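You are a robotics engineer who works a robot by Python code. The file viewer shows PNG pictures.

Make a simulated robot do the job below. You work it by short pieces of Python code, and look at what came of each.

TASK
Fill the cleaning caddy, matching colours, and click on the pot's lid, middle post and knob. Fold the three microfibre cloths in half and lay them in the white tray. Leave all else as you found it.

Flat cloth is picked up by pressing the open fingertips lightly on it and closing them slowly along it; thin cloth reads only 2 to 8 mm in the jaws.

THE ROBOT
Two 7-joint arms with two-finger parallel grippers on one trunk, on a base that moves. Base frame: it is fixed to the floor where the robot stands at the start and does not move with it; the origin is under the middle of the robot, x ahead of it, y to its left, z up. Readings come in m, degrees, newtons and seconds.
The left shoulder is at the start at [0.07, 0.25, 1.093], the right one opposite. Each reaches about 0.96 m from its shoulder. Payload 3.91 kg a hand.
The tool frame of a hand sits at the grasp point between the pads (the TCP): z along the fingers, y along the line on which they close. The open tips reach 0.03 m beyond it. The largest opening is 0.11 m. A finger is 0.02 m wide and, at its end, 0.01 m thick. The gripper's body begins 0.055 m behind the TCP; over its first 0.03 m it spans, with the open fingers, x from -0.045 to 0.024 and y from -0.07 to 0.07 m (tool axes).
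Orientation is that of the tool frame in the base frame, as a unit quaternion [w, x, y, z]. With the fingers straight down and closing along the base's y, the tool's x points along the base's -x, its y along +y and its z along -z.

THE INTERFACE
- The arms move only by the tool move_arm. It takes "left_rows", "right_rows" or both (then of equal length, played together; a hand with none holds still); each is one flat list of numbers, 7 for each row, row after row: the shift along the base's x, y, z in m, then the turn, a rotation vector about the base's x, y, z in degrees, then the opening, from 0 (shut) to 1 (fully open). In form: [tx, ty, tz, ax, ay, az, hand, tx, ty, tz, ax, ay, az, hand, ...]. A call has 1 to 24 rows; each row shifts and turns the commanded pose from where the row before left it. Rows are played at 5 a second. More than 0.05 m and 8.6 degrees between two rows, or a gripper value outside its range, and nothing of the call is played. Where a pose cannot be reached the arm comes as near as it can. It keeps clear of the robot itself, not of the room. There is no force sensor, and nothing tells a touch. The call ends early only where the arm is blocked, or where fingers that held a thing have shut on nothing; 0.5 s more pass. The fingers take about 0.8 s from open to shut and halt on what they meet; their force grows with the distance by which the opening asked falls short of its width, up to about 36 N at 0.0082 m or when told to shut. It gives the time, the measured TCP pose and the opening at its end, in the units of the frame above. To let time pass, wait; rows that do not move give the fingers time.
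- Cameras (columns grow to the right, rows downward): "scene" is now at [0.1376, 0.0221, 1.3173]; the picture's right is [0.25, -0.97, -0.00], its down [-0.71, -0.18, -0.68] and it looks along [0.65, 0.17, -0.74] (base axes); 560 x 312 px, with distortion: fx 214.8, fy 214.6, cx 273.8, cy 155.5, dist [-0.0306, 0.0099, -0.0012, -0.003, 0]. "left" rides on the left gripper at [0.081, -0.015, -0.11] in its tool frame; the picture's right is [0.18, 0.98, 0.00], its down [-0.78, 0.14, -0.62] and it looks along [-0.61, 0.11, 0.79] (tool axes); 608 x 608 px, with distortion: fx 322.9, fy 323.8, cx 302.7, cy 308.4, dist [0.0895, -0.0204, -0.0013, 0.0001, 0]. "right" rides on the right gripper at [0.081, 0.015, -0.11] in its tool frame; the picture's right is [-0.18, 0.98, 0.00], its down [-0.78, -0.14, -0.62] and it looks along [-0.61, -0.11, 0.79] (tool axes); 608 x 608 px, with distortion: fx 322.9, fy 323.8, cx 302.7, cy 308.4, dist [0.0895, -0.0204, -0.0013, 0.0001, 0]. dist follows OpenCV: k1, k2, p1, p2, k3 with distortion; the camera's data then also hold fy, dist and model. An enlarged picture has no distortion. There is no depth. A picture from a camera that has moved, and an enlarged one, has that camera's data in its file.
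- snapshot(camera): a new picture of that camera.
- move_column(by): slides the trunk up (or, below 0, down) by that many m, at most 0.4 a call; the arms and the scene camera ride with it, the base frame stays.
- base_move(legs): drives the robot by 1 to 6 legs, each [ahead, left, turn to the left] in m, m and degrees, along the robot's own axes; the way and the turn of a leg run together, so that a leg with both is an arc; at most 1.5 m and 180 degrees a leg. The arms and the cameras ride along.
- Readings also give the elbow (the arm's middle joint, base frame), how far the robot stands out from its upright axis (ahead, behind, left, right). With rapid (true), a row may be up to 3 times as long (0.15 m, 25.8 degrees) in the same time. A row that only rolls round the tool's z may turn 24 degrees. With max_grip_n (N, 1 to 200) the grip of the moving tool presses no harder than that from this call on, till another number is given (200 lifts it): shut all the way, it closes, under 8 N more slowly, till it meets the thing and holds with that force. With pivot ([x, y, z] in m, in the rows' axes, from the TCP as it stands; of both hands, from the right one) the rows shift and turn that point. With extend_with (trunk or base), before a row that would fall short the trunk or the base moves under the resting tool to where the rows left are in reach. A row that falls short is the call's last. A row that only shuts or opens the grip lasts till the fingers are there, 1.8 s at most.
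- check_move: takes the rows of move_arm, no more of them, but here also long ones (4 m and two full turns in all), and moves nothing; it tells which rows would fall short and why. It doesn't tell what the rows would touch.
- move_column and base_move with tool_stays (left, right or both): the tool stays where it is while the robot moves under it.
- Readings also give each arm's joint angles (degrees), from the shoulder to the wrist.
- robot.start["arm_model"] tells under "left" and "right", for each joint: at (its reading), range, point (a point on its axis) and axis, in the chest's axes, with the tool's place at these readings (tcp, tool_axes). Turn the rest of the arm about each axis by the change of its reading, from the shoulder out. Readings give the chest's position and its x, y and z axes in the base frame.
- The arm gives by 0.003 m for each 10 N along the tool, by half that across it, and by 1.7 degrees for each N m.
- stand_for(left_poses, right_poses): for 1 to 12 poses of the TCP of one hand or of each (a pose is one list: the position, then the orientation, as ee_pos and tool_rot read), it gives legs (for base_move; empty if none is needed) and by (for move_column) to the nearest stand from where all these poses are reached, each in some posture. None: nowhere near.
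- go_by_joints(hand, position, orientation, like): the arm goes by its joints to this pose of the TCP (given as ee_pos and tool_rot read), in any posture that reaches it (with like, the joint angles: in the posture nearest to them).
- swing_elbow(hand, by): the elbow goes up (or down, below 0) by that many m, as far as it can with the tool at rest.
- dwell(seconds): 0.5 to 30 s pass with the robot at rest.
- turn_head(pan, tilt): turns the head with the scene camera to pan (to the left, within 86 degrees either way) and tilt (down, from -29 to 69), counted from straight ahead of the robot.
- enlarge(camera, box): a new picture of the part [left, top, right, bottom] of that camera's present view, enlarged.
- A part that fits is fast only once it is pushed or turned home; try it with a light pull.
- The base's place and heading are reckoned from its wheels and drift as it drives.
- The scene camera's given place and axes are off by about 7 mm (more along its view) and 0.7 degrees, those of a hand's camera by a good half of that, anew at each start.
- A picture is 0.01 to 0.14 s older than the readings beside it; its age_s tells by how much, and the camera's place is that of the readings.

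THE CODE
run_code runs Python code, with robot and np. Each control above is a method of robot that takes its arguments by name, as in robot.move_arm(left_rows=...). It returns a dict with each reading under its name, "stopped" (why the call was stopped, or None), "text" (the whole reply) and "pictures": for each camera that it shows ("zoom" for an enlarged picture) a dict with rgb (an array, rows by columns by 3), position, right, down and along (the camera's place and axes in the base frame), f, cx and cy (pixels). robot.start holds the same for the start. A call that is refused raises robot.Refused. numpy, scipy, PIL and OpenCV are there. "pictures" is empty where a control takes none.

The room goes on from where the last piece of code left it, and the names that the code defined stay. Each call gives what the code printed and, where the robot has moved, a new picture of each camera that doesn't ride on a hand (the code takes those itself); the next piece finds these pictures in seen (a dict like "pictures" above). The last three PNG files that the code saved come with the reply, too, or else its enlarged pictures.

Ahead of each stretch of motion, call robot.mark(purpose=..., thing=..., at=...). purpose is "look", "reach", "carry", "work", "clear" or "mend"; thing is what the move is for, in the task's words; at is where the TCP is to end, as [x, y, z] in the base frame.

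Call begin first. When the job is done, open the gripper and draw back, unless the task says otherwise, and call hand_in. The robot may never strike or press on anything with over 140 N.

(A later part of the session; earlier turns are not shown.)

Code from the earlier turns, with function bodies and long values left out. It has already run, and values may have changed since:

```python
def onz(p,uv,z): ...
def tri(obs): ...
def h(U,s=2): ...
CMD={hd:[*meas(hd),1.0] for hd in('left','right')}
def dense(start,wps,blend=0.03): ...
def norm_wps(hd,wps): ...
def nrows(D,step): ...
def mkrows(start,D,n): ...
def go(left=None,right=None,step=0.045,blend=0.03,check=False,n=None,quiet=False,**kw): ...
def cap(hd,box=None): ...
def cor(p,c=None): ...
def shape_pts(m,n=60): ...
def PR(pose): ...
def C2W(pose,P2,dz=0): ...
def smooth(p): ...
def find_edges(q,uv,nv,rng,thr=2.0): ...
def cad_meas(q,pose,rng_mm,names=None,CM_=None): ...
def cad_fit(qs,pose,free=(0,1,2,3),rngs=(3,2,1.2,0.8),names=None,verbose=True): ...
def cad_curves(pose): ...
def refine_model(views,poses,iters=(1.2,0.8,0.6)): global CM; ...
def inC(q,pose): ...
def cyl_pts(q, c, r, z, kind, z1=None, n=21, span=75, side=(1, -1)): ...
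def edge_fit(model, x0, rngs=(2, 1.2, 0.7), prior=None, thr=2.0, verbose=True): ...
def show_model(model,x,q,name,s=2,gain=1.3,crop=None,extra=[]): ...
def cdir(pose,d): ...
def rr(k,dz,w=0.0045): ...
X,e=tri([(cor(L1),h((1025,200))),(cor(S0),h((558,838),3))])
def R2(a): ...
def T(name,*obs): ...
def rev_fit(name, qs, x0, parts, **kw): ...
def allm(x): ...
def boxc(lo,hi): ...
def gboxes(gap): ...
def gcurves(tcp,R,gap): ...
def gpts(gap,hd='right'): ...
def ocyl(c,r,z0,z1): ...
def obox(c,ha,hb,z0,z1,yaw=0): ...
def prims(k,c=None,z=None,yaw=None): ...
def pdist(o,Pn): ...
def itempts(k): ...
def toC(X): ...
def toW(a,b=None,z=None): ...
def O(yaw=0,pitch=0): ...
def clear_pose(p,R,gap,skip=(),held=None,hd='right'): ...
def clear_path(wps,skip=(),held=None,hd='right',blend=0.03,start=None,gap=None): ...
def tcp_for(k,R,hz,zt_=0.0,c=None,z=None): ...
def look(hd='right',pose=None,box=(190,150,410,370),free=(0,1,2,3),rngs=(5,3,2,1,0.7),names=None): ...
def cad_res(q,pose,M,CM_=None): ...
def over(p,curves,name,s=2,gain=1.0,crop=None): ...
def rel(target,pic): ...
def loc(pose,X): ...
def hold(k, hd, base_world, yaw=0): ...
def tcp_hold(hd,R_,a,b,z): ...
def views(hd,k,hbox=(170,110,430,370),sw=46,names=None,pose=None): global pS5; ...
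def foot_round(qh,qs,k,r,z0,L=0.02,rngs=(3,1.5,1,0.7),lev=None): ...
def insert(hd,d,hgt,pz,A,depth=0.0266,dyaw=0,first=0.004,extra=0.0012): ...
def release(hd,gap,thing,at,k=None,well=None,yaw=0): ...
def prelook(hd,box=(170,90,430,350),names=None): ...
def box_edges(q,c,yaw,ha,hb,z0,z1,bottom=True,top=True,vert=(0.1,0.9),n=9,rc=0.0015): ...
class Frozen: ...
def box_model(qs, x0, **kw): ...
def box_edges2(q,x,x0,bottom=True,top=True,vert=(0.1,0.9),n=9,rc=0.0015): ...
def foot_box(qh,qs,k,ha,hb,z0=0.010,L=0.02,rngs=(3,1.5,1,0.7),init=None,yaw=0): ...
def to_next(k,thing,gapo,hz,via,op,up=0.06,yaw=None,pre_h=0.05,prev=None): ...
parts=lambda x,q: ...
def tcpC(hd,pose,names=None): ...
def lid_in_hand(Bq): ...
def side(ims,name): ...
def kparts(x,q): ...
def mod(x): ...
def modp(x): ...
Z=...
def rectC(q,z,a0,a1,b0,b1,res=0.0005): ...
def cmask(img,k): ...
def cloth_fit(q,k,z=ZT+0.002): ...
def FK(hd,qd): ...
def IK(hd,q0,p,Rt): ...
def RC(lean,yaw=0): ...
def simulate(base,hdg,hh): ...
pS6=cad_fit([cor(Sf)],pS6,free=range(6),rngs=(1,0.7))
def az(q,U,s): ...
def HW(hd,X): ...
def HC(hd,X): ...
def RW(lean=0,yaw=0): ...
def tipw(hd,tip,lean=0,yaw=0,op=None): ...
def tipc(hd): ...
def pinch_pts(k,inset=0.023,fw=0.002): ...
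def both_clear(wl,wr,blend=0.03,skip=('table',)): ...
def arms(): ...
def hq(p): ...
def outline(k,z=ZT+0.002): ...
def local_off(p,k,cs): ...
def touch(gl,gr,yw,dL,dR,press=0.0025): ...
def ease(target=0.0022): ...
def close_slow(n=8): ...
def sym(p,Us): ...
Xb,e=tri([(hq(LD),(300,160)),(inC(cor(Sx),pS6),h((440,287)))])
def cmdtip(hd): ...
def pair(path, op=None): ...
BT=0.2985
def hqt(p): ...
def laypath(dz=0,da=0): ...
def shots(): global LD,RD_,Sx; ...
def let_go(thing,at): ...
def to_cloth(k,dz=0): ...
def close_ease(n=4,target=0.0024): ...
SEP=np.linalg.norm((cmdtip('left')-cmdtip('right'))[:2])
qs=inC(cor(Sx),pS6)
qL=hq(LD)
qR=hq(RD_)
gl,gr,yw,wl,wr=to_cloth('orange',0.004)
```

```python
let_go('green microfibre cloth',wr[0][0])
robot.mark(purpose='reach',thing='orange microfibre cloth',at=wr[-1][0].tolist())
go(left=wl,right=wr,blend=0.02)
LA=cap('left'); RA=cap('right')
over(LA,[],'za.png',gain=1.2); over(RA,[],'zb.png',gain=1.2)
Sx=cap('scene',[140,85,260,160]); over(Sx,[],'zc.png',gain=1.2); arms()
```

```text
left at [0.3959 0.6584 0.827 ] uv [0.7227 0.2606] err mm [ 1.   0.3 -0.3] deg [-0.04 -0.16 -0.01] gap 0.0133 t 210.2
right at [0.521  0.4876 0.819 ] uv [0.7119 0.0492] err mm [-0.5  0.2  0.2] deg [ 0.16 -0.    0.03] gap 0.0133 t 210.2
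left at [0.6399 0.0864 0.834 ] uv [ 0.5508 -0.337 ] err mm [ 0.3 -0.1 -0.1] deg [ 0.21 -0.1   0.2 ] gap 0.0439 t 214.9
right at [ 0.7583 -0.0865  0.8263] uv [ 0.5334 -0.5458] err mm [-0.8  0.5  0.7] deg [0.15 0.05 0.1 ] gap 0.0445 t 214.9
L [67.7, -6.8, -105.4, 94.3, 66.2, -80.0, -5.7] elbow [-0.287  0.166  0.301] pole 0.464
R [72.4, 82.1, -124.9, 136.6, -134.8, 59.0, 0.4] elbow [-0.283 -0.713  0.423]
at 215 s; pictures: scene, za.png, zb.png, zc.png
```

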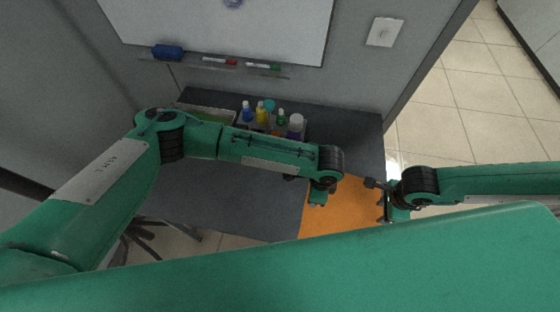

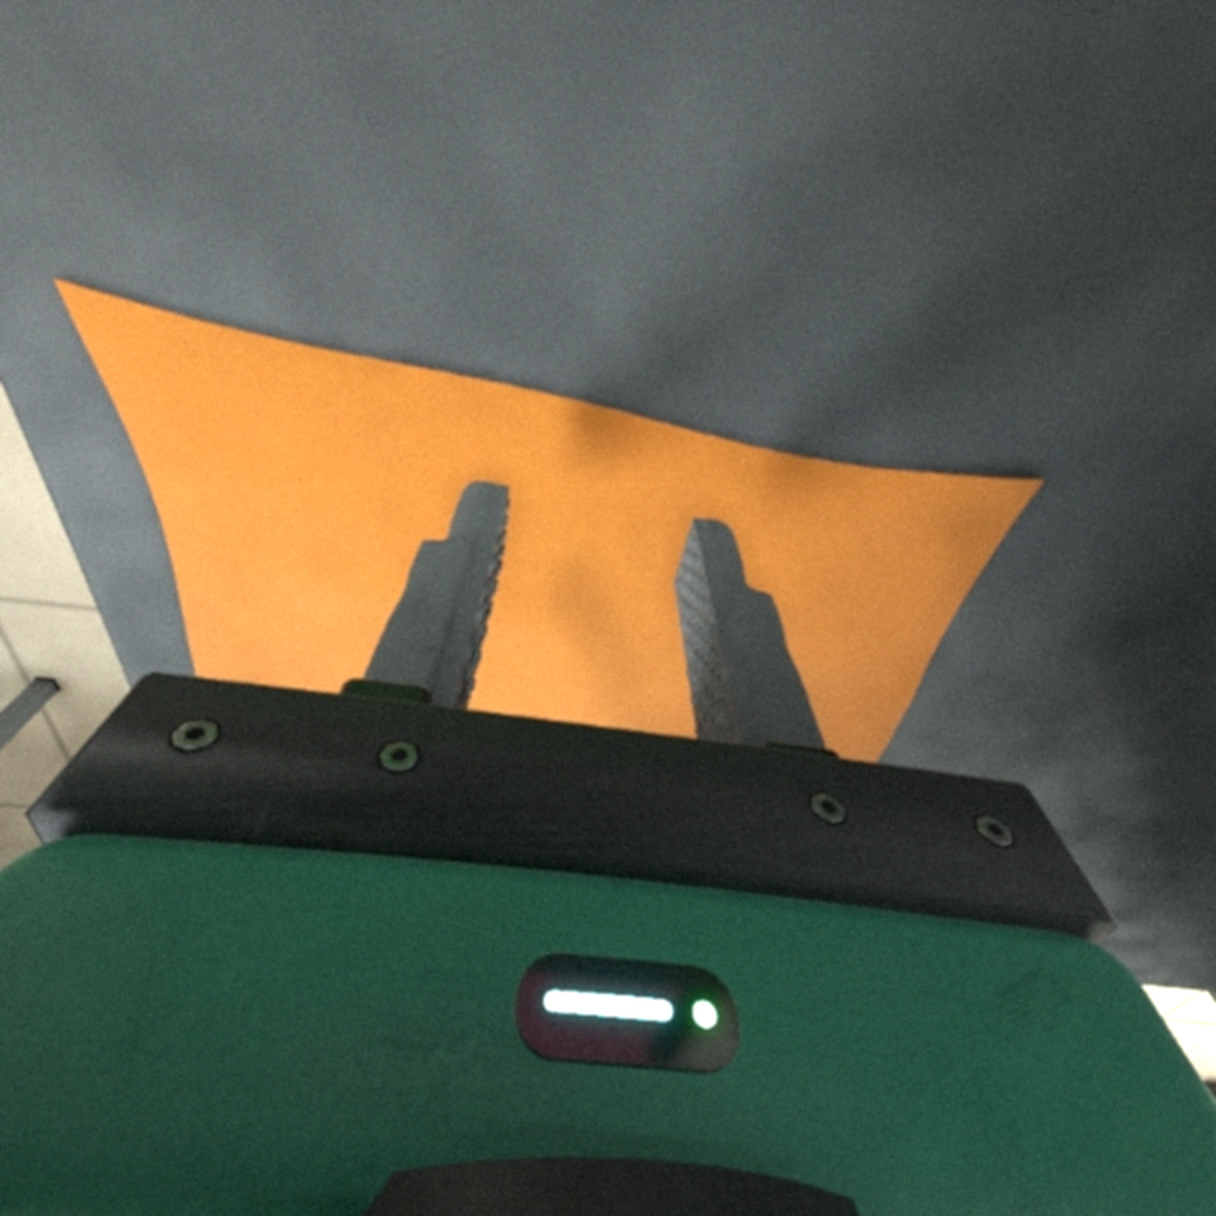

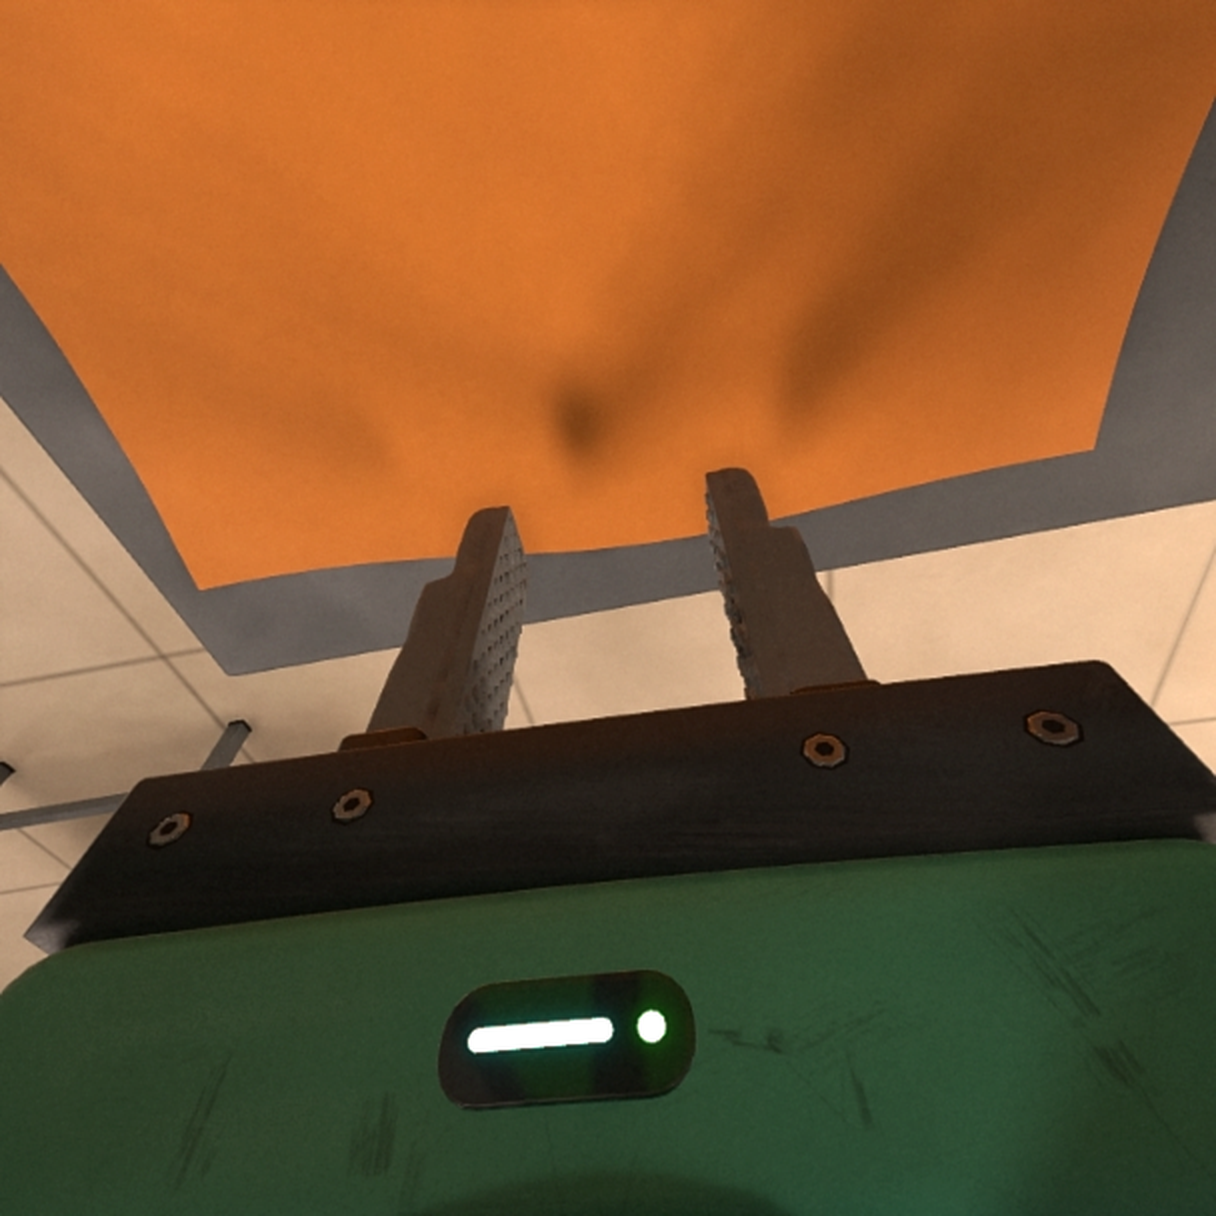

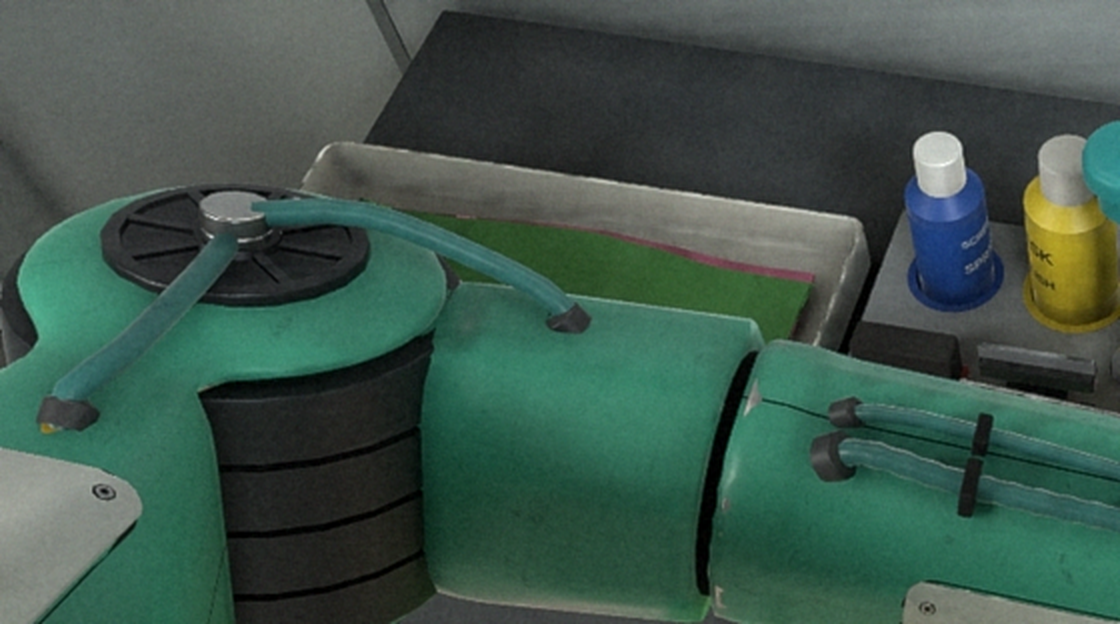

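```python
dL=local_off(LA,'orange',{'NL':(54,278),'FL':(1044,480)}); dR=local_off(RA,'orange',{'NR':(201,590),'FR':(1095,449)})
mid=np.r_[(gl+gr)/2,0]
print(mid,SEP,np.linalg.norm(gl-gr))
P1=[(mid[0]+0.003,mid[1]+0.005,0.04,0,yw),(mid[0]+0.025,mid[1]+0.05,0.120,0,yw)]
wl,wr=pair(P1); both_clear(wl,wr); go(left=wl,right=wr,step=0.018,check=True)
P2=P1+[(-0.225,0.10,0.130,2,0),(-0.20,BT-0.03,0.130,6,0),(-0.15,BT,0.130,10,0),(0.043,BT,0.133,38,0)]
wl,wr=pair(P2); both_clear(wl,wr); go(left=wl,right=wr,step=0.022,check=True)
```

```text
left cloth offset mm [ 3.5  2.7 -0.8] res [ 0.2 -0.8 -0.2  1. ] tip [-0.2407 -0.1932 -0.0016]
right cloth offset mm [-5.7 -2.9  5.4] res [-0.  -0.2  0.   0.2] tip [-0.257  -0.404  -0.0008]
[-0.2485 -0.2983  0.    ] 0.20850965317961015 0.206272371752349
clear mm: {'hands': 57, 'l-caddy': 137, 'l-purple': 140, 'l-orange': 175, 'l-knob': 189, 'l-black': 206, 'l-post': 208}
10 rows: right hand would fall short: row 8, 10 (row 8: joint 4 at its end (1 is at the shoulder); short by 0.009 m and 0.0 degrees; the last pose is in reach with the trunk moved by 0.05 m; with extend_with the robot looks for a place from which the rows are in reach)
clear mm: {'l-ledge': 53, 'hands': 57, 'r-ledge': 62, 'r-blue': 82, 'r-red': 94, 'l-board': 120, 'r-tray': 124}
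43 rows: right hand would fall short: row 4 (row 4: joint 4 at its end (1 is at the shoulder); short by 0.019 m and 0.0 degrees; another posture of the arm reaches the last pose; with extend_with the robot looks for a place from which the rows are in reach)
at 215 s; pictures: scene
```

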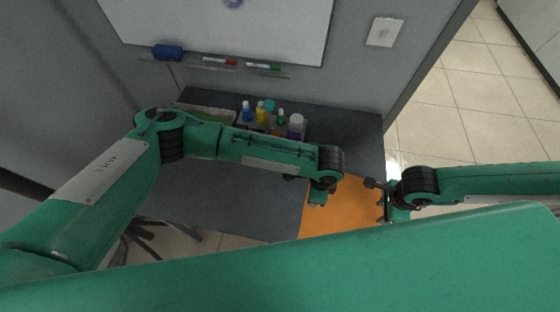

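```python
for da,db,ln in [(0.045,0.06,0),(0.035,0.06,-4),(0.05,0.08,0),(0.045,0.07,-3)]:
    P1=[(mid[0]+0.012,mid[1]+0.015,0.04,ln/3,yw),(mid[0]+da,mid[1]+db,0.120,ln,yw)]
    P2=P1+[(-0.20,-0.08,0.130,0,0),(-0.20,0.10,0.130,2,0),(-0.19,BT-0.03,0.130,6,0),(-0.15,BT,0.130,10,0),(0.043,BT,0.130,38,0)]
    print(da,db,ln)
    wl,wr=pair(P1); go(left=wl,right=wr,step=0.018,check=True)
    wl,wr=pair(P2); both_clear(wl,wr); go(left=wl,right=wr,step=0.022,check=True)
```

```text
0.045 0.06 0
10 rows: every row is in reach
clear mm: {'l-ledge': 53, 'hands': 57, 'r-ledge': 62, 'r-blue': 81, 'r-red': 92, 'l-board': 120, 'r-tray': 121}
42 rows: every row is in reach
0.035 0.06 -4
10 rows: every row is in reach
clear mm: {'l-ledge': 53, 'hands': 57, 'r-ledge': 62, 'r-blue': 81, 'r-red': 92, 'l-board': 120, 'r-tray': 121}
42 rows: every row is in reach
0.05 0.08 0
11 rows: every row is in reach
clear mm: {'l-ledge': 53, 'hands': 57, 'r-ledge': 62, 'r-blue': 81, 'r-red': 92, 'l-board': 120, 'r-tray': 121}
42 rows: every row is in reach
0.045 0.07 -3
11 rows: every row is in reach
clear mm: {'l-ledge': 53, 'hands': 57, 'r-ledge': 62, 'r-blue': 81, 'r-red': 92, 'l-board': 120, 'r-tray': 121}
42 rows: every row is in reach
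at 215 s; pictures: scene
```

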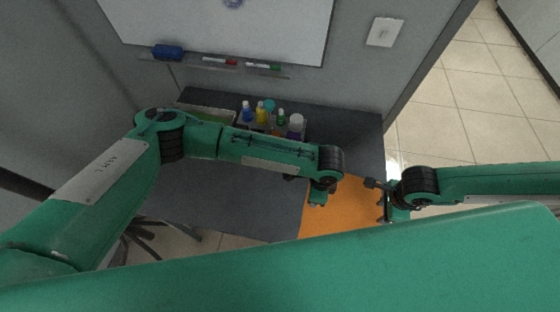

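```python
dL=np.array([0.0042,0.0025,0.0027]); dR=np.array([-0.0050,-0.0032,0.0058])
robot.mark(purpose='reach',thing='orange microfibre cloth',at=(CMD['right'][0]+[0,0,-0.03]).tolist())
touch(gl,gr,yw,dL,dR)
print(tipc('left'),tipc('right'))
LD=cap('left'); RD_=cap('right'); side([over(LD,[],None,s=1,gain=1.2),over(RD_,[],None,s=1,gain=1.2)],'za.png')
```

```text
left at [0.6401 0.0862 0.8056] uv [ 0.5508 -0.3373] err mm [ 0.7 -0.7  1.7] deg [ 0.31 -0.15  0.2 ] gap 0.0439 t 216.2
right at [ 0.7585 -0.0874  0.8004] uv [ 0.533  -0.5467] err mm [-0.8  0.1  2.7] deg [-0.05  0.15  0.1 ] gap 0.0445 t 216.2
[-0.2406 -0.1934 -0.03  ] [-0.2575 -0.4049 -0.0267]
at 216 s; pictures: scene, za.png
```

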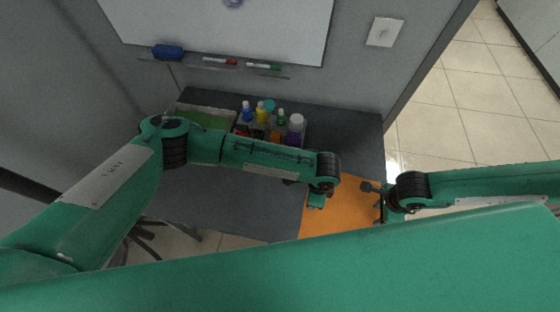

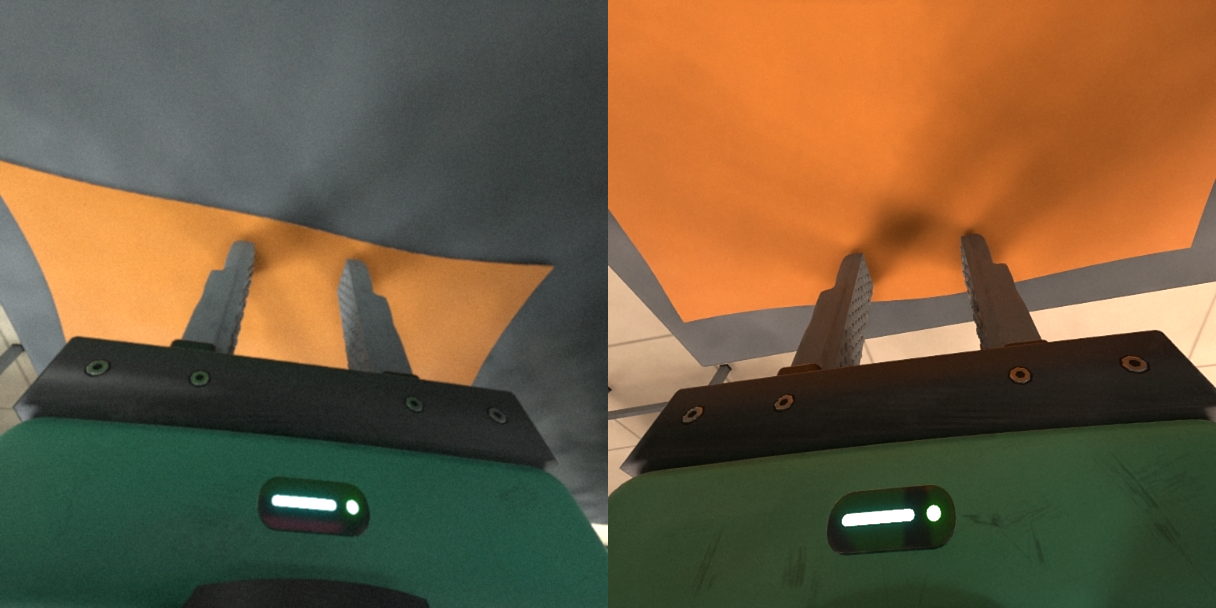

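```python
robot.mark(purpose='work',thing='orange microfibre cloth',at=CMD['right'][0].tolist())
close_ease(5,target=0.0022)
LD=cap('left'); RD_=cap('right'); side([over(LD,[],None,s=1,gain=1.2),over(RD_,[],None,s=1,gain=1.2)],'za.png')
```

```text
None
left at [0.6398 0.0865 0.8055] uv [ 0.5508 -0.3369] err mm [ 0.4 -0.4  1.6] deg [0.26 0.   0.1 ] gap 0.002 t 223.2
right at [ 0.7575 -0.0881  0.8001] uv [ 0.5318 -0.5466] err mm [-1.8 -0.6  2.4] deg [-0.26 -0.    0.1 ] gap 0.0024 t 223.2
at 223 s; pictures: scene, za.png
```

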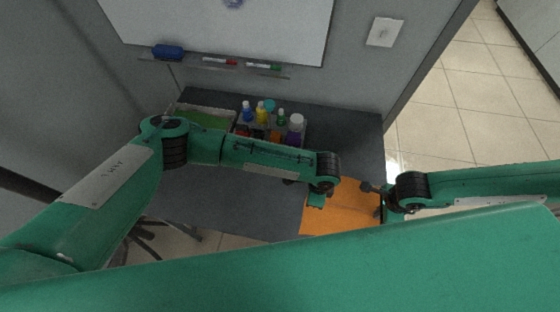

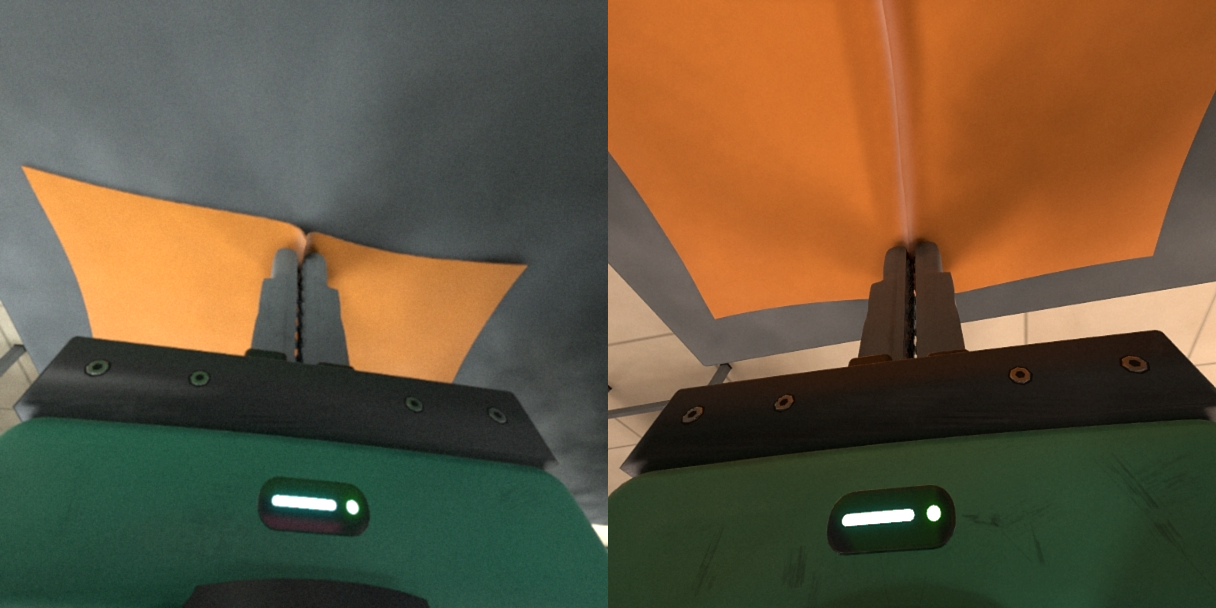

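```python
sym(LD,[(22,166),(527,265)]); sym(RD_,[(716-608,319),(1153-608,256)])
OFF={'left':np.r_[dL[:2],0.0025],'right':np.r_[dR[:2],0.0035]}
SEP=np.linalg.norm((cmdtip('left')-cmdtip('right'))[:2]); print(SEP,cmdtip('left'),cmdtip('right'))
mid=(cmdtip('left')+cmdtip('right'))/2
P1=[(mid[0]+0.012,mid[1]+0.015,0.04,-1,yw),(mid[0]+0.045,mid[1]+0.06,0.120,-3,yw)]
wl,wr=pair(P1); r=go(left=wl,right=wr,step=0.018,check=True)
if 'every row is in reach' in r['text']:
    robot.mark(purpose='work',thing='orange microfibre cloth',at=wr[-1][0].tolist())
    go(left=wl,right=wr,step=0.018)
    LD=cap('left'); RD_=cap('right'); side([over(LD,[],None,s=1,gain=1.2),over(RD_,[],None,s=1,gain=1.2)],'za.png')
    Sx=cap('scene',[260,130,410,230]); over(Sx,[],'zc.png',gain=1.2); arms()
```

```text
left corner distances [-112.7  107.9]
right corner distances [-110.7  107.8]
0.2073758667002762 [-0.2452 -0.195  -0.0342] [-0.2519 -0.4023 -0.0329]
12 rows: every row is in reach
left at [0.6387 0.1629 0.9581] uv [ 0.5982 -0.2769] err mm [ 0.8 -0.1  0.1] deg [ 0.04 -0.13  0.05] gap 0.002 t 226.2
right at [ 0.7573 -0.011   0.9519] uv [ 0.5803 -0.4867] err mm [-0.1  0.8  1.4] deg [-0.16 -0.02  0.05] gap 0.0024 t 226.2
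L [77.8, 0.8, -93.8, 98.8, 80.0, -88.4, -13.6] elbow [-0.28   0.225  0.37 ] pole 0.411
R [84.8, 78.8, -108.3, 140.8, -106.3, 76.7, -4.0] elbow [-0.256 -0.698  0.441]
at 227 s; pictures: scene, za.png, zc.png
```

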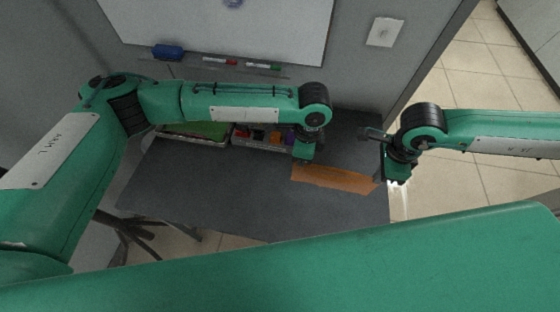

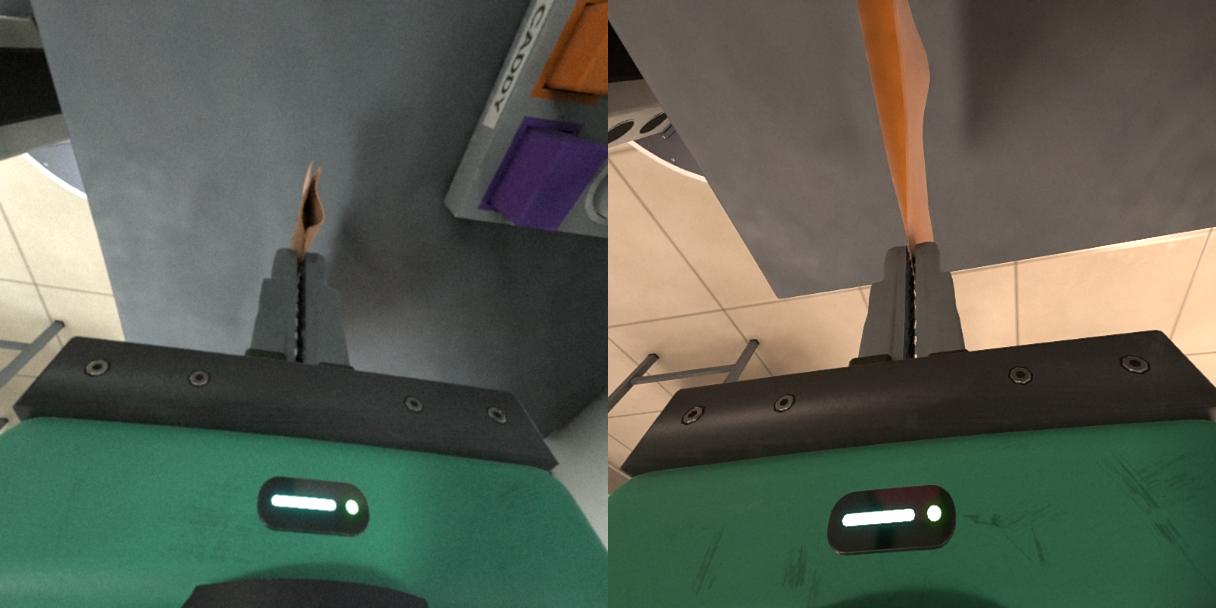

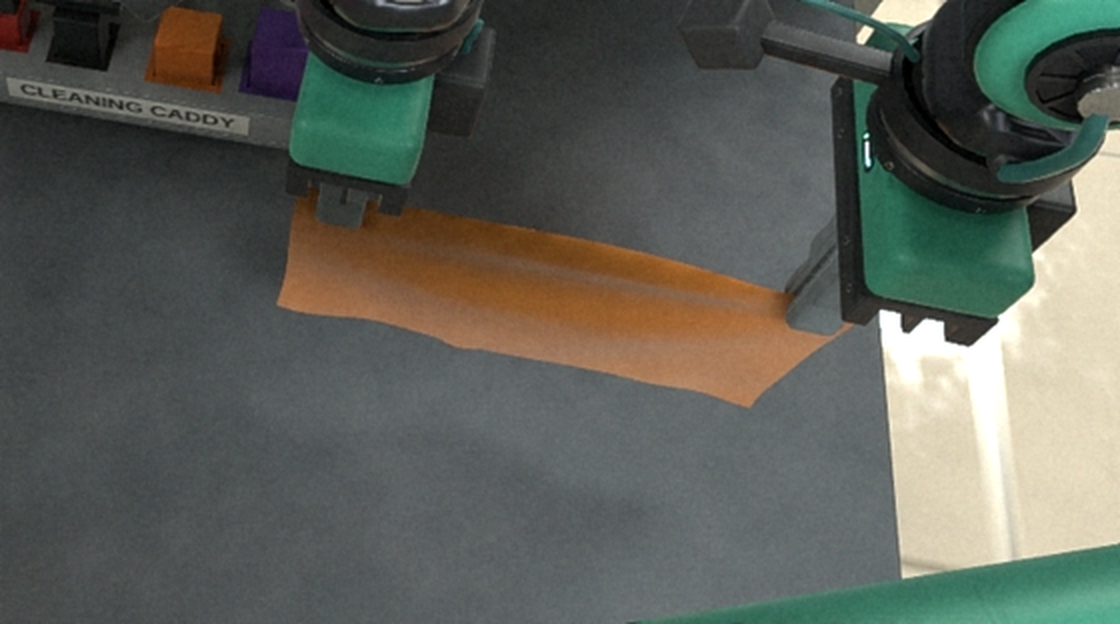

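```python
P2=[(-0.20,-0.08,0.130,0,0),(-0.20,0.10,0.130,2,0),(-0.19,BT-0.03,0.131,6,0),(-0.14,BT,0.132,11,0),(0.043,BT,0.132,38,0)]
wl,wr=pair(P2); both_clear(wl,wr,blend=0.05)
Dd=dense(CMD['left'],norm_wps('left',wl),0.05); M=mkrows(CMD['left'],Dd,24); mx=np.linalg.norm(M[:,:3],axis=1); print(mx.round(3),np.linalg.norm(M[:,3:6],axis=1).round(1))
r=go(left=wl,right=wr,n=24,blend=0.05,check=True)
if 'every row is in reach' in r['text'] and mx.max()<0.045 and np.linalg.norm(M[:,3:6],axis=1).max()<8:
    robot.mark(purpose='carry',thing='orange microfibre cloth',at=wr[-1][0].tolist())
    go(left=wl,right=wr,n=24,blend=0.05)
    shots(); arms()
```

```text
clear mm: {'hands': 55, 'l-ledge': 71, 'r-ledge': 80, 'r-blue': 86, 'r-red': 104, 'l-tray': 137, 'l-knob': 137}
[0.012 0.025 0.033 0.033 0.033 0.033 0.033 0.033 0.033 0.033 0.033 0.034 0.033 0.033 0.033 0.03  0.029 0.03  0.032 0.033 0.033 0.033 0.025 0.012] [0.3 0.6 0.8 0.8 0.8 0.6 0.4 0.4 0.4 0.4 0.4 0.7 0.8 0.8 0.8 0.8 2.4 3.1 5.2 5.2 5.2 5.2 4.  1.8]
24 rows: every row is in reach
left at [0.473  0.7206 0.9641] uv [0.8218 0.2602] err mm [1.  0.2 0.4] deg [-0.14 -0.03 -0.11] gap 0.002 t 232.7
right at [0.5963 0.5505 0.9571] uv [0.81   0.0504] err mm [-0.9  0.3  0.9] deg [-0.21 -0.17 -0.04] gap 0.0024 t 232.7
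L [75.6, 41.7, -86.1, 71.6, 72.5, -43.8, -75.6] elbow [-0.454  0.443  0.38 ] pole 0.173
R [87.3, -8.2, -110.7, 60.1, -122.0, 74.0, 10.2] elbow [-0.137 -0.159  0.431]
at 234 s; pictures: scene, za.png, zc.png
```

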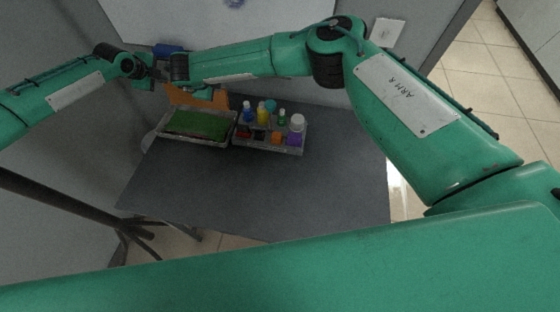

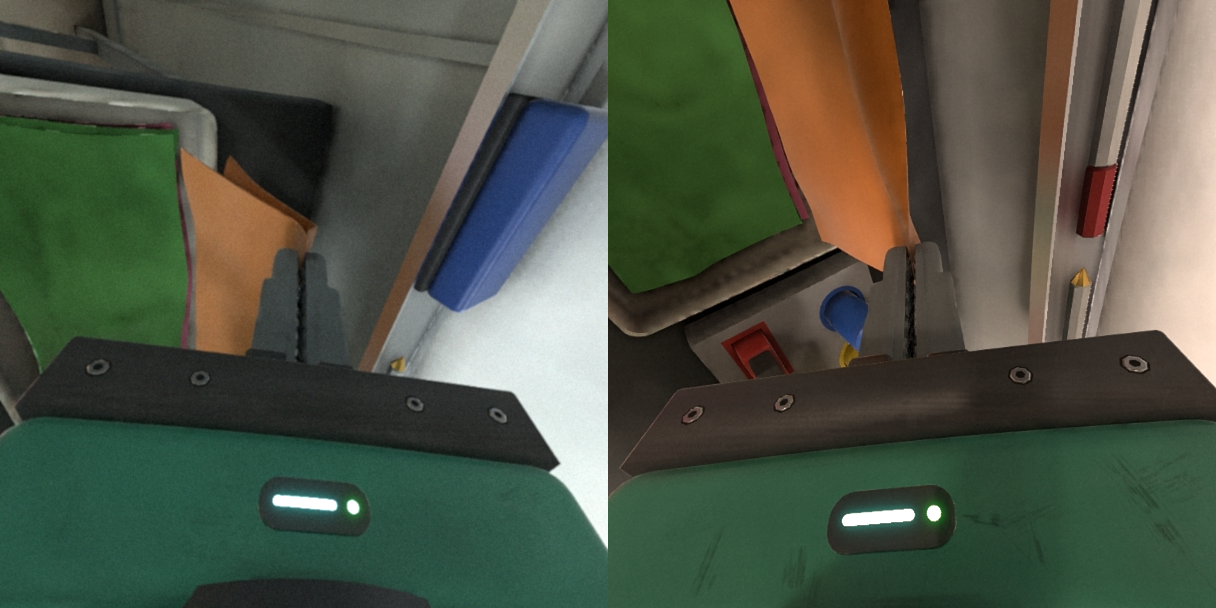

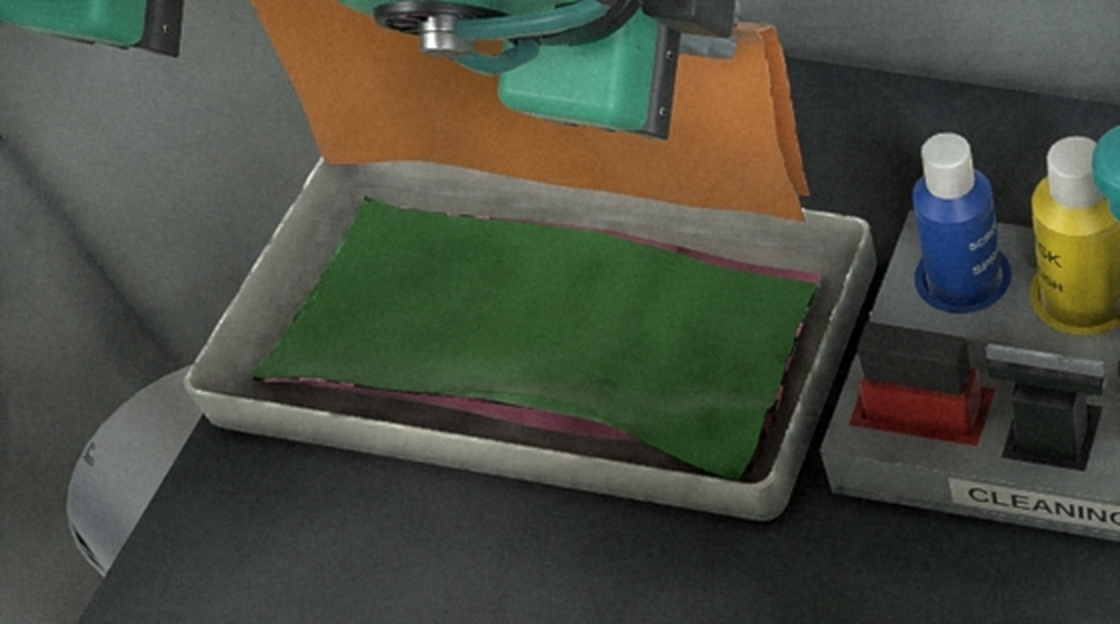

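```python
qs=inC(cor(Sx),pS6); qL=hq(LD); qR=hq(RD_)
X,e=tri([(qs,h((325,162))),(qL,(181,148))]); print('near layer BL',X,e)
print('far layer BL',onz(qL,np.array([(232,156)],float),X[2]),onz(qL,np.array([(232,156)],float),X[2]+0.008))
X2,e=tri([(qs,h((803,220))),(qR,(822-608,239))]); print('near layer BR',X2,e)
print('far layer BR',onz(qs,h(np.array([(808,194)],float)),X2[2]))
print('rim in left cam',onz(qL,np.array([(217,125),(214,160)],float),-0.007))
for nm,o in {'green FL':[(qs,h((364,198))),(qL,(173,132))],'green FR':[(qs,h((821,284))),(qR,(195,219))],'green NR':[(qs,h((738,478))),(qR,(30,292))]}.items(): print(nm,tri(o))
LD2=cap('left'); RD2=cap('right'); side([over(LD2,[],None,s=1,gain=1.2),over(RD2,[],None,s=1,gain=1.2)],'za.png')
Z=cap('left',[140,90,340,290]); over(Z,[],'zb.png',s=1,gain=1.2)
```

```text
Traceback (most recent call last):
  File "code107", line 2, in <module>
    X,e=tri([(qs,h((325,162))),(qL,(181,148))]); print('near layer BL',X,e)
        ~~~^^^^^^^^^^^^^^^^^^^^^^^^^^^^^^^^^^^^
  File "code4", line 25, in tri
    d=ray(p,uv);o=np.array(p['position']);M=np.eye(3)-np.outer(d,d);A+=M;b+=M@o;L.append((M,o))
  File "code4", line 10, in ray
    n=cv2.undistortPointsIter(np.array(uv,float).reshape(-1,1,2),K(p),Dd(p),None,None,(cv2.TERM_CRITERIA_COUNT|cv2.TERM_CRITERIA_EPS,50,1e-9)).reshape(-1,2)
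                                                                      ~~^^^
TypeError: 'tuple' object is not callable
at 234 s; pictures: none, as the robot has not moved
```

```python
def Dd(p): return np.array(p.get('dist',np.zeros(5)),float)
qs=inC(cor(Sx),pS6); qL=hq(LD); qR=hq(RD_)
X,e=tri([(qs,h((325,162))),(qL,(181,148))]); print('near layer BL',X,e)
print('far layer BL',onz(qL,np.array([(232,156)],float),X[2]),onz(qL,np.array([(232,156)],float),X[2]+0.008))
X2,e=tri([(qs,h((803,220))),(qR,(822-608,239))]); print('near layer BR',X2,e)
print('far layer BR',onz(qs,h(np.array([(808,194)],float)),X2[2]))
print('rim in left cam',onz(qL,np.array([(217,125),(214,160)],float),-0.007))
for nm,o in {'green FL':[(qs,h((364,198))),(qL,(173,132))],'green FR':[(qs,h((821,284))),(qR,(195,219))],'green NR':[(qs,h((738,478))),(qR,(30,292))]}.items(): print(nm,tri(o))
LD2=cap('left'); RD2=cap('right'); side([over(LD2,[],None,s=1,gain=1.2),over(RD2,[],None,s=1,gain=1.2)],'za.png')
Z=cap('left',[140,90,340,290]); over(Z,[],'zb.png',s=1,gain=1.2)
```

```text
near layer BL [0.0398 0.4253 0.0116] [0.0018, 0.0018]
far layer BL [[0.0779 0.4204 0.0116]] [[0.0734 0.4228 0.0196]]
near layer BR [0.0341 0.1738 0.026 ] [0.0012, 0.0012]
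far layer BR [[0.0519 0.1762 0.026 ]]
rim in left cam [[ 0.0758  0.4349 -0.007 ]
 [ 0.0735  0.4119 -0.007 ]]
green FL (array([ 0.0501,  0.4249, -0.0252]), [0.0012, 0.0012])
green FR (array([ 0.0399,  0.175 , -0.0255]), [0.0001, 0.0001])
green NR (array([-0.0841,  0.174 , -0.019 ]), [0.0016, 0.0016])
at 234 s; pictures: za.png, zb.png
```

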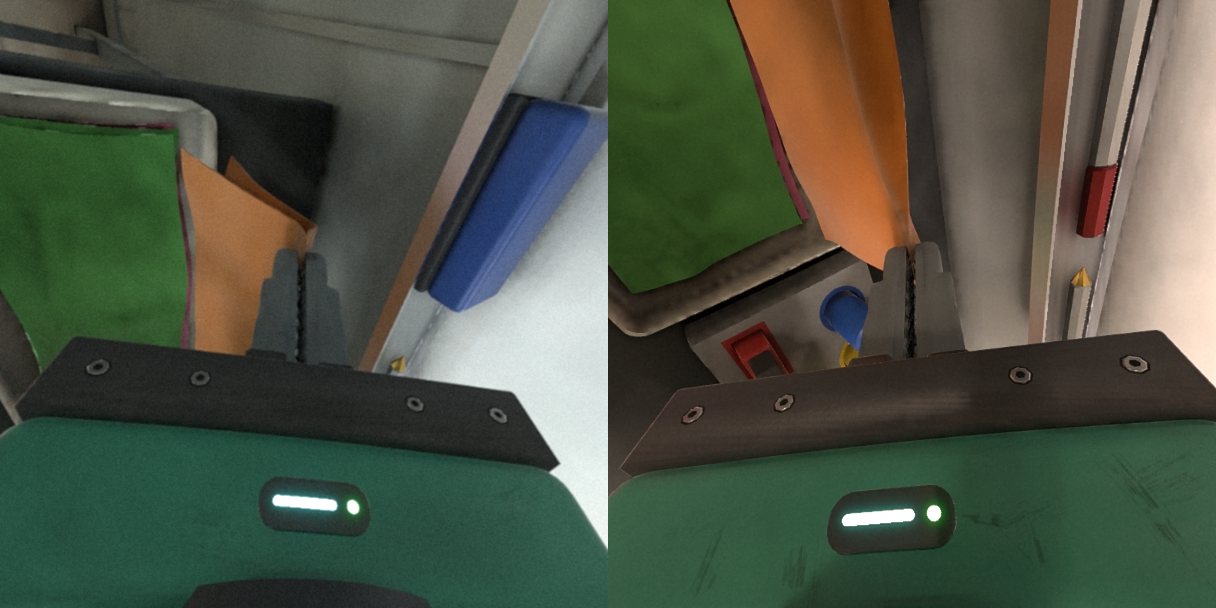

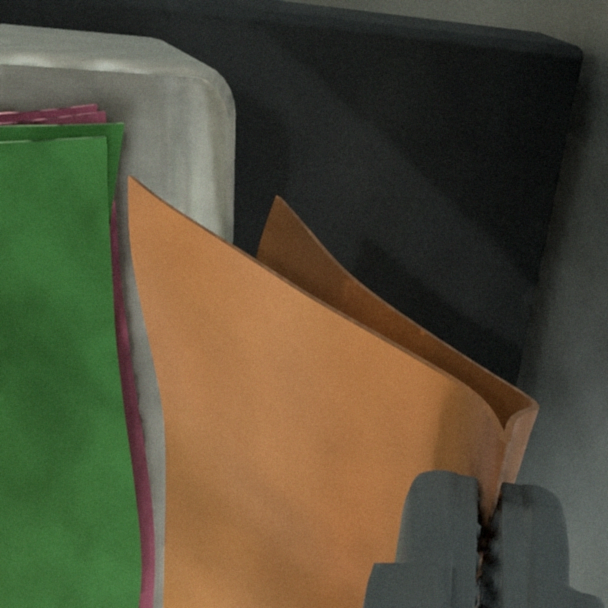

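```python
LP=[(0.047,BT,0.105,38,0),(0.046,BT,0.090,38,0),(0.027,BT,0.076,36,0),(-0.018,BT,0.038,30,0),(-0.055,BT,0.007,23,0),(-0.066,BT,-0.006,20,0)]
wl,wr=pair(LP); both_clear(wl,wr,blend=0.006)
r=go(left=wl,right=wr,step=0.013,blend=0.006,check=True)
if 'every row is in reach' in r['text']:
    robot.mark(purpose='carry',thing='orange microfibre cloth',at=wr[-1][0].tolist())
    go(left=wl,right=wr,step=0.013,blend=0.006)
    shots(); arms()
```

```text
clear mm: {'r-tray': 11, 'l-tray': 17, 'r-caddy': 46, 'r-red': 53, 'hands': 55, 'r-blue': 68, 'l-ledge': 70}
16 rows: every row is in reach
left at [0.3948 0.6564 0.8299] uv [0.7206 0.2598] err mm [ 1.  -0.5 -0.4] deg [-0.05 -0.17  0.09] gap 0.002 t 237.8
right at [0.5181 0.4859 0.8233] uv [0.7086 0.0497] err mm [-0.9 -0.7  0.5] deg [-0.24 -0.31 -0.06] gap 0.0024 t 237.8
L [68.4, 44.5, -91.5, 74.3, 73.8, -50.2, -75.5] elbow [-0.483  0.449  0.346] pole 0.176
R [74.8, -10.0, -109.5, 58.7, -116.3, 70.5, 10.1] elbow [-0.157 -0.154  0.347]
at 238 s; pictures: scene, za.png, zc.png
```

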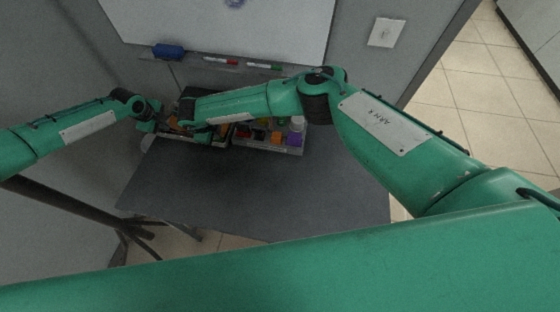

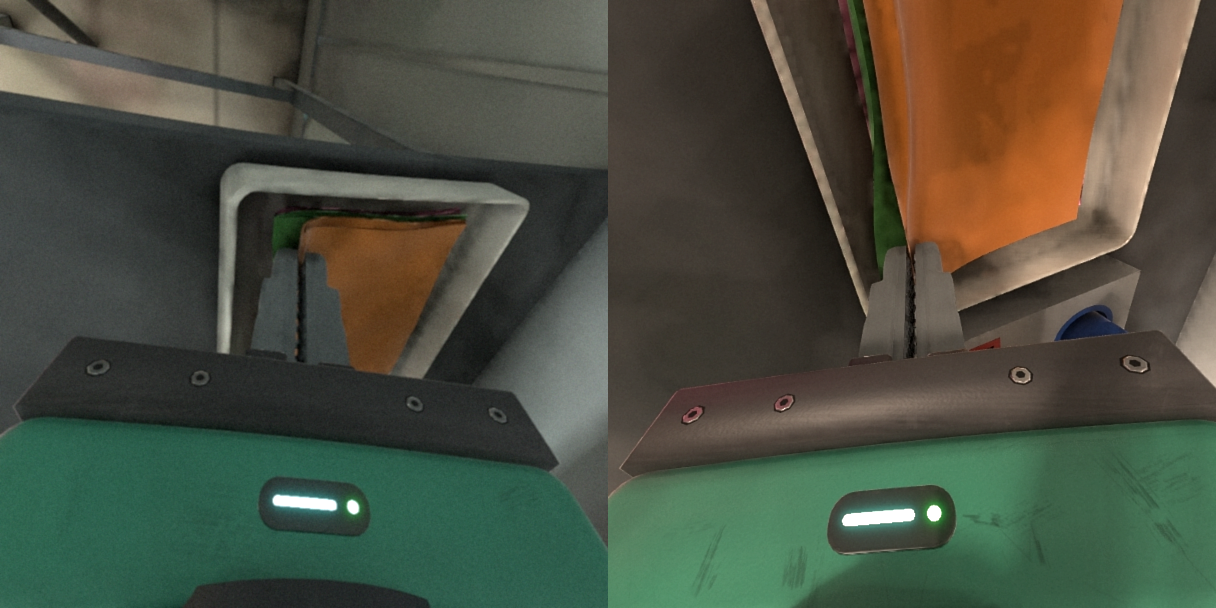

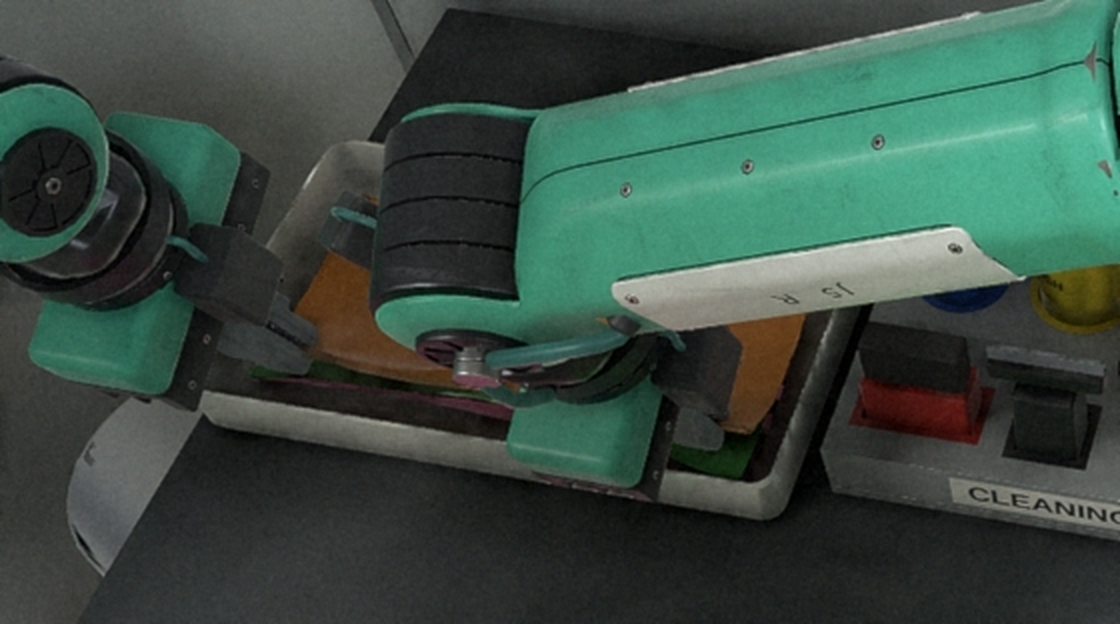

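```python
wl,wr=pair([(-0.077,BT,0.035,18,0),(-0.17,BT-0.02,0.06,8,0)])
wl[0]=(*wl[0][:2],0.13); wr[0]=(*wr[0][:2],0.13); wl[1]=(*wl[1][:2],0.3); wr[1]=(*wr[1][:2],0.3)
wl+=[tipw('left',np.array([-0.25,0.36,0.07]),0,0,1.0)]
wr+=[tipw('right',np.array([-0.23,0.0,0.065]),0,0,0.6),tipw('right',np.array([-0.24,-0.25,0.065]),0,0,1.0)]
both_clear(wl,wr,blend=0.02); r=go(left=wl,right=wr,blend=0.02,check=True)
# first rows of each hand, to see that both rise out of the tray before drawing back
for hd,w in(('left',wl),('right',wr)):
    D_=dense(CMD[hd],norm_wps(hd,w),0.02); n_=nrows(dense(CMD['right'],norm_wps('right',wr),0.02),0.045); M_=mkrows(CMD[hd],D_,n_)
    print(hd,n_); print(np.c_[np.array([HC(hd,p) for p in CMD[hd][0]+np.cumsum(M_[:,:3],0)]),M_[:,6]].round(3))
```

```text
clear mm: {'r-tray': 11, 'l-tray': 17, 'r-caddy': 46, 'r-red': 53, 'hands': 54, 'r-blue': 84, 'r-black': 94}
15 rows: every row is in reach
left 15
[[-0.073  0.405  0.031  0.018]
 [-0.076  0.405  0.043  0.057]
 [-0.082  0.404  0.057  0.107]
 [-0.092  0.402  0.067  0.146]
 [-0.107  0.399  0.073  0.177]
 [-0.122  0.396  0.078  0.207]
 [-0.138  0.392  0.083  0.237]
 [-0.154  0.388  0.087  0.268]
 [-0.169  0.385  0.091  0.298]
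 [-0.185  0.38   0.094  0.429]
 [-0.201  0.375  0.095  0.571]
 [-0.217  0.37   0.097  0.708]
 [-0.232  0.365  0.098  0.846]
 [-0.244  0.362  0.099  0.95 ]
 [-0.25   0.36   0.1    1.   ]]
right 15
[[-0.085  0.192  0.04   0.046]
 [-0.098  0.19   0.066  0.138]
 [-0.136  0.181  0.08   0.216]
 [-0.174  0.17   0.091  0.294]
 [-0.19   0.134  0.094  0.366]
 [-0.203  0.093  0.094  0.438]
 [-0.215  0.051  0.094  0.51 ]
 [-0.227  0.011  0.095  0.582]
 [-0.231 -0.032  0.095  0.651]
 [-0.233 -0.074  0.095  0.719]
 [-0.235 -0.118  0.095  0.788]
 [-0.236 -0.16   0.095  0.856]
 [-0.238 -0.203  0.095  0.925]
 [-0.239 -0.235  0.095  0.976]
 [-0.24  -0.25   0.095  1.   ]]
at 238 s; pictures: scene
```

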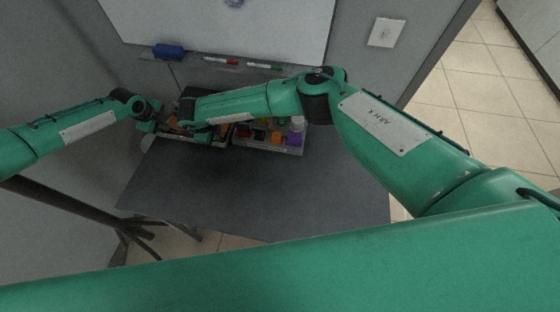

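```python
let_go('orange microfibre cloth',wr[-1][0])
go(left=wl,right=wr,blend=0.02)
St=cap('scene',[148,92,248,152]); over(St,[],'za.png',gain=1.3)
Sc=cap('scene',[210,92,330,160]); over(Sc,[],'zb.png',gain=1.3)
LD=cap('left'); RD_=cap('right'); side([over(LD,[],None,s=1,gain=1.2),over(RD_,[],None,s=1,gain=1.2)],'zc.png'); arms()
```

```text
left at [0.3947 0.6566 0.8302] uv [0.7206 0.26  ] err mm [ 0.9 -0.3 -0.1] deg [-0.05 -0.17  0.09] gap 0.0133 t 238.9
right at [0.5182 0.4862 0.8232] uv [0.7088 0.0499] err mm [-0.8 -0.4  0.4] deg [-0.23 -0.29 -0.16] gap 0.0133 t 238.9
left at [0.2849 0.509  0.9056] uv [0.5423 0.2149] err mm [ 1.  -0.9  0. ] deg [-0.05 -0.1   0.08] gap 0.1102 t 242.9
right at [0.6732 0.0441 0.8939] uv [ 0.5499 -0.3908] err mm [-1.1  0.3  1.8] deg [-0.05  0.15  0.23] gap 0.1102 t 242.9
L [76.0, 61.5, -95.8, 105.7, 78.3, -74.3, -63.9] elbow [-0.58   0.494  0.404] pole 0.201
R [79.8, 56.4, -115.2, 138.5, -120.2, 72.8, 17.9] elbow [-0.151 -0.59   0.406]
at 243 s; pictures: scene, za.png, zb.png, zc.png
```

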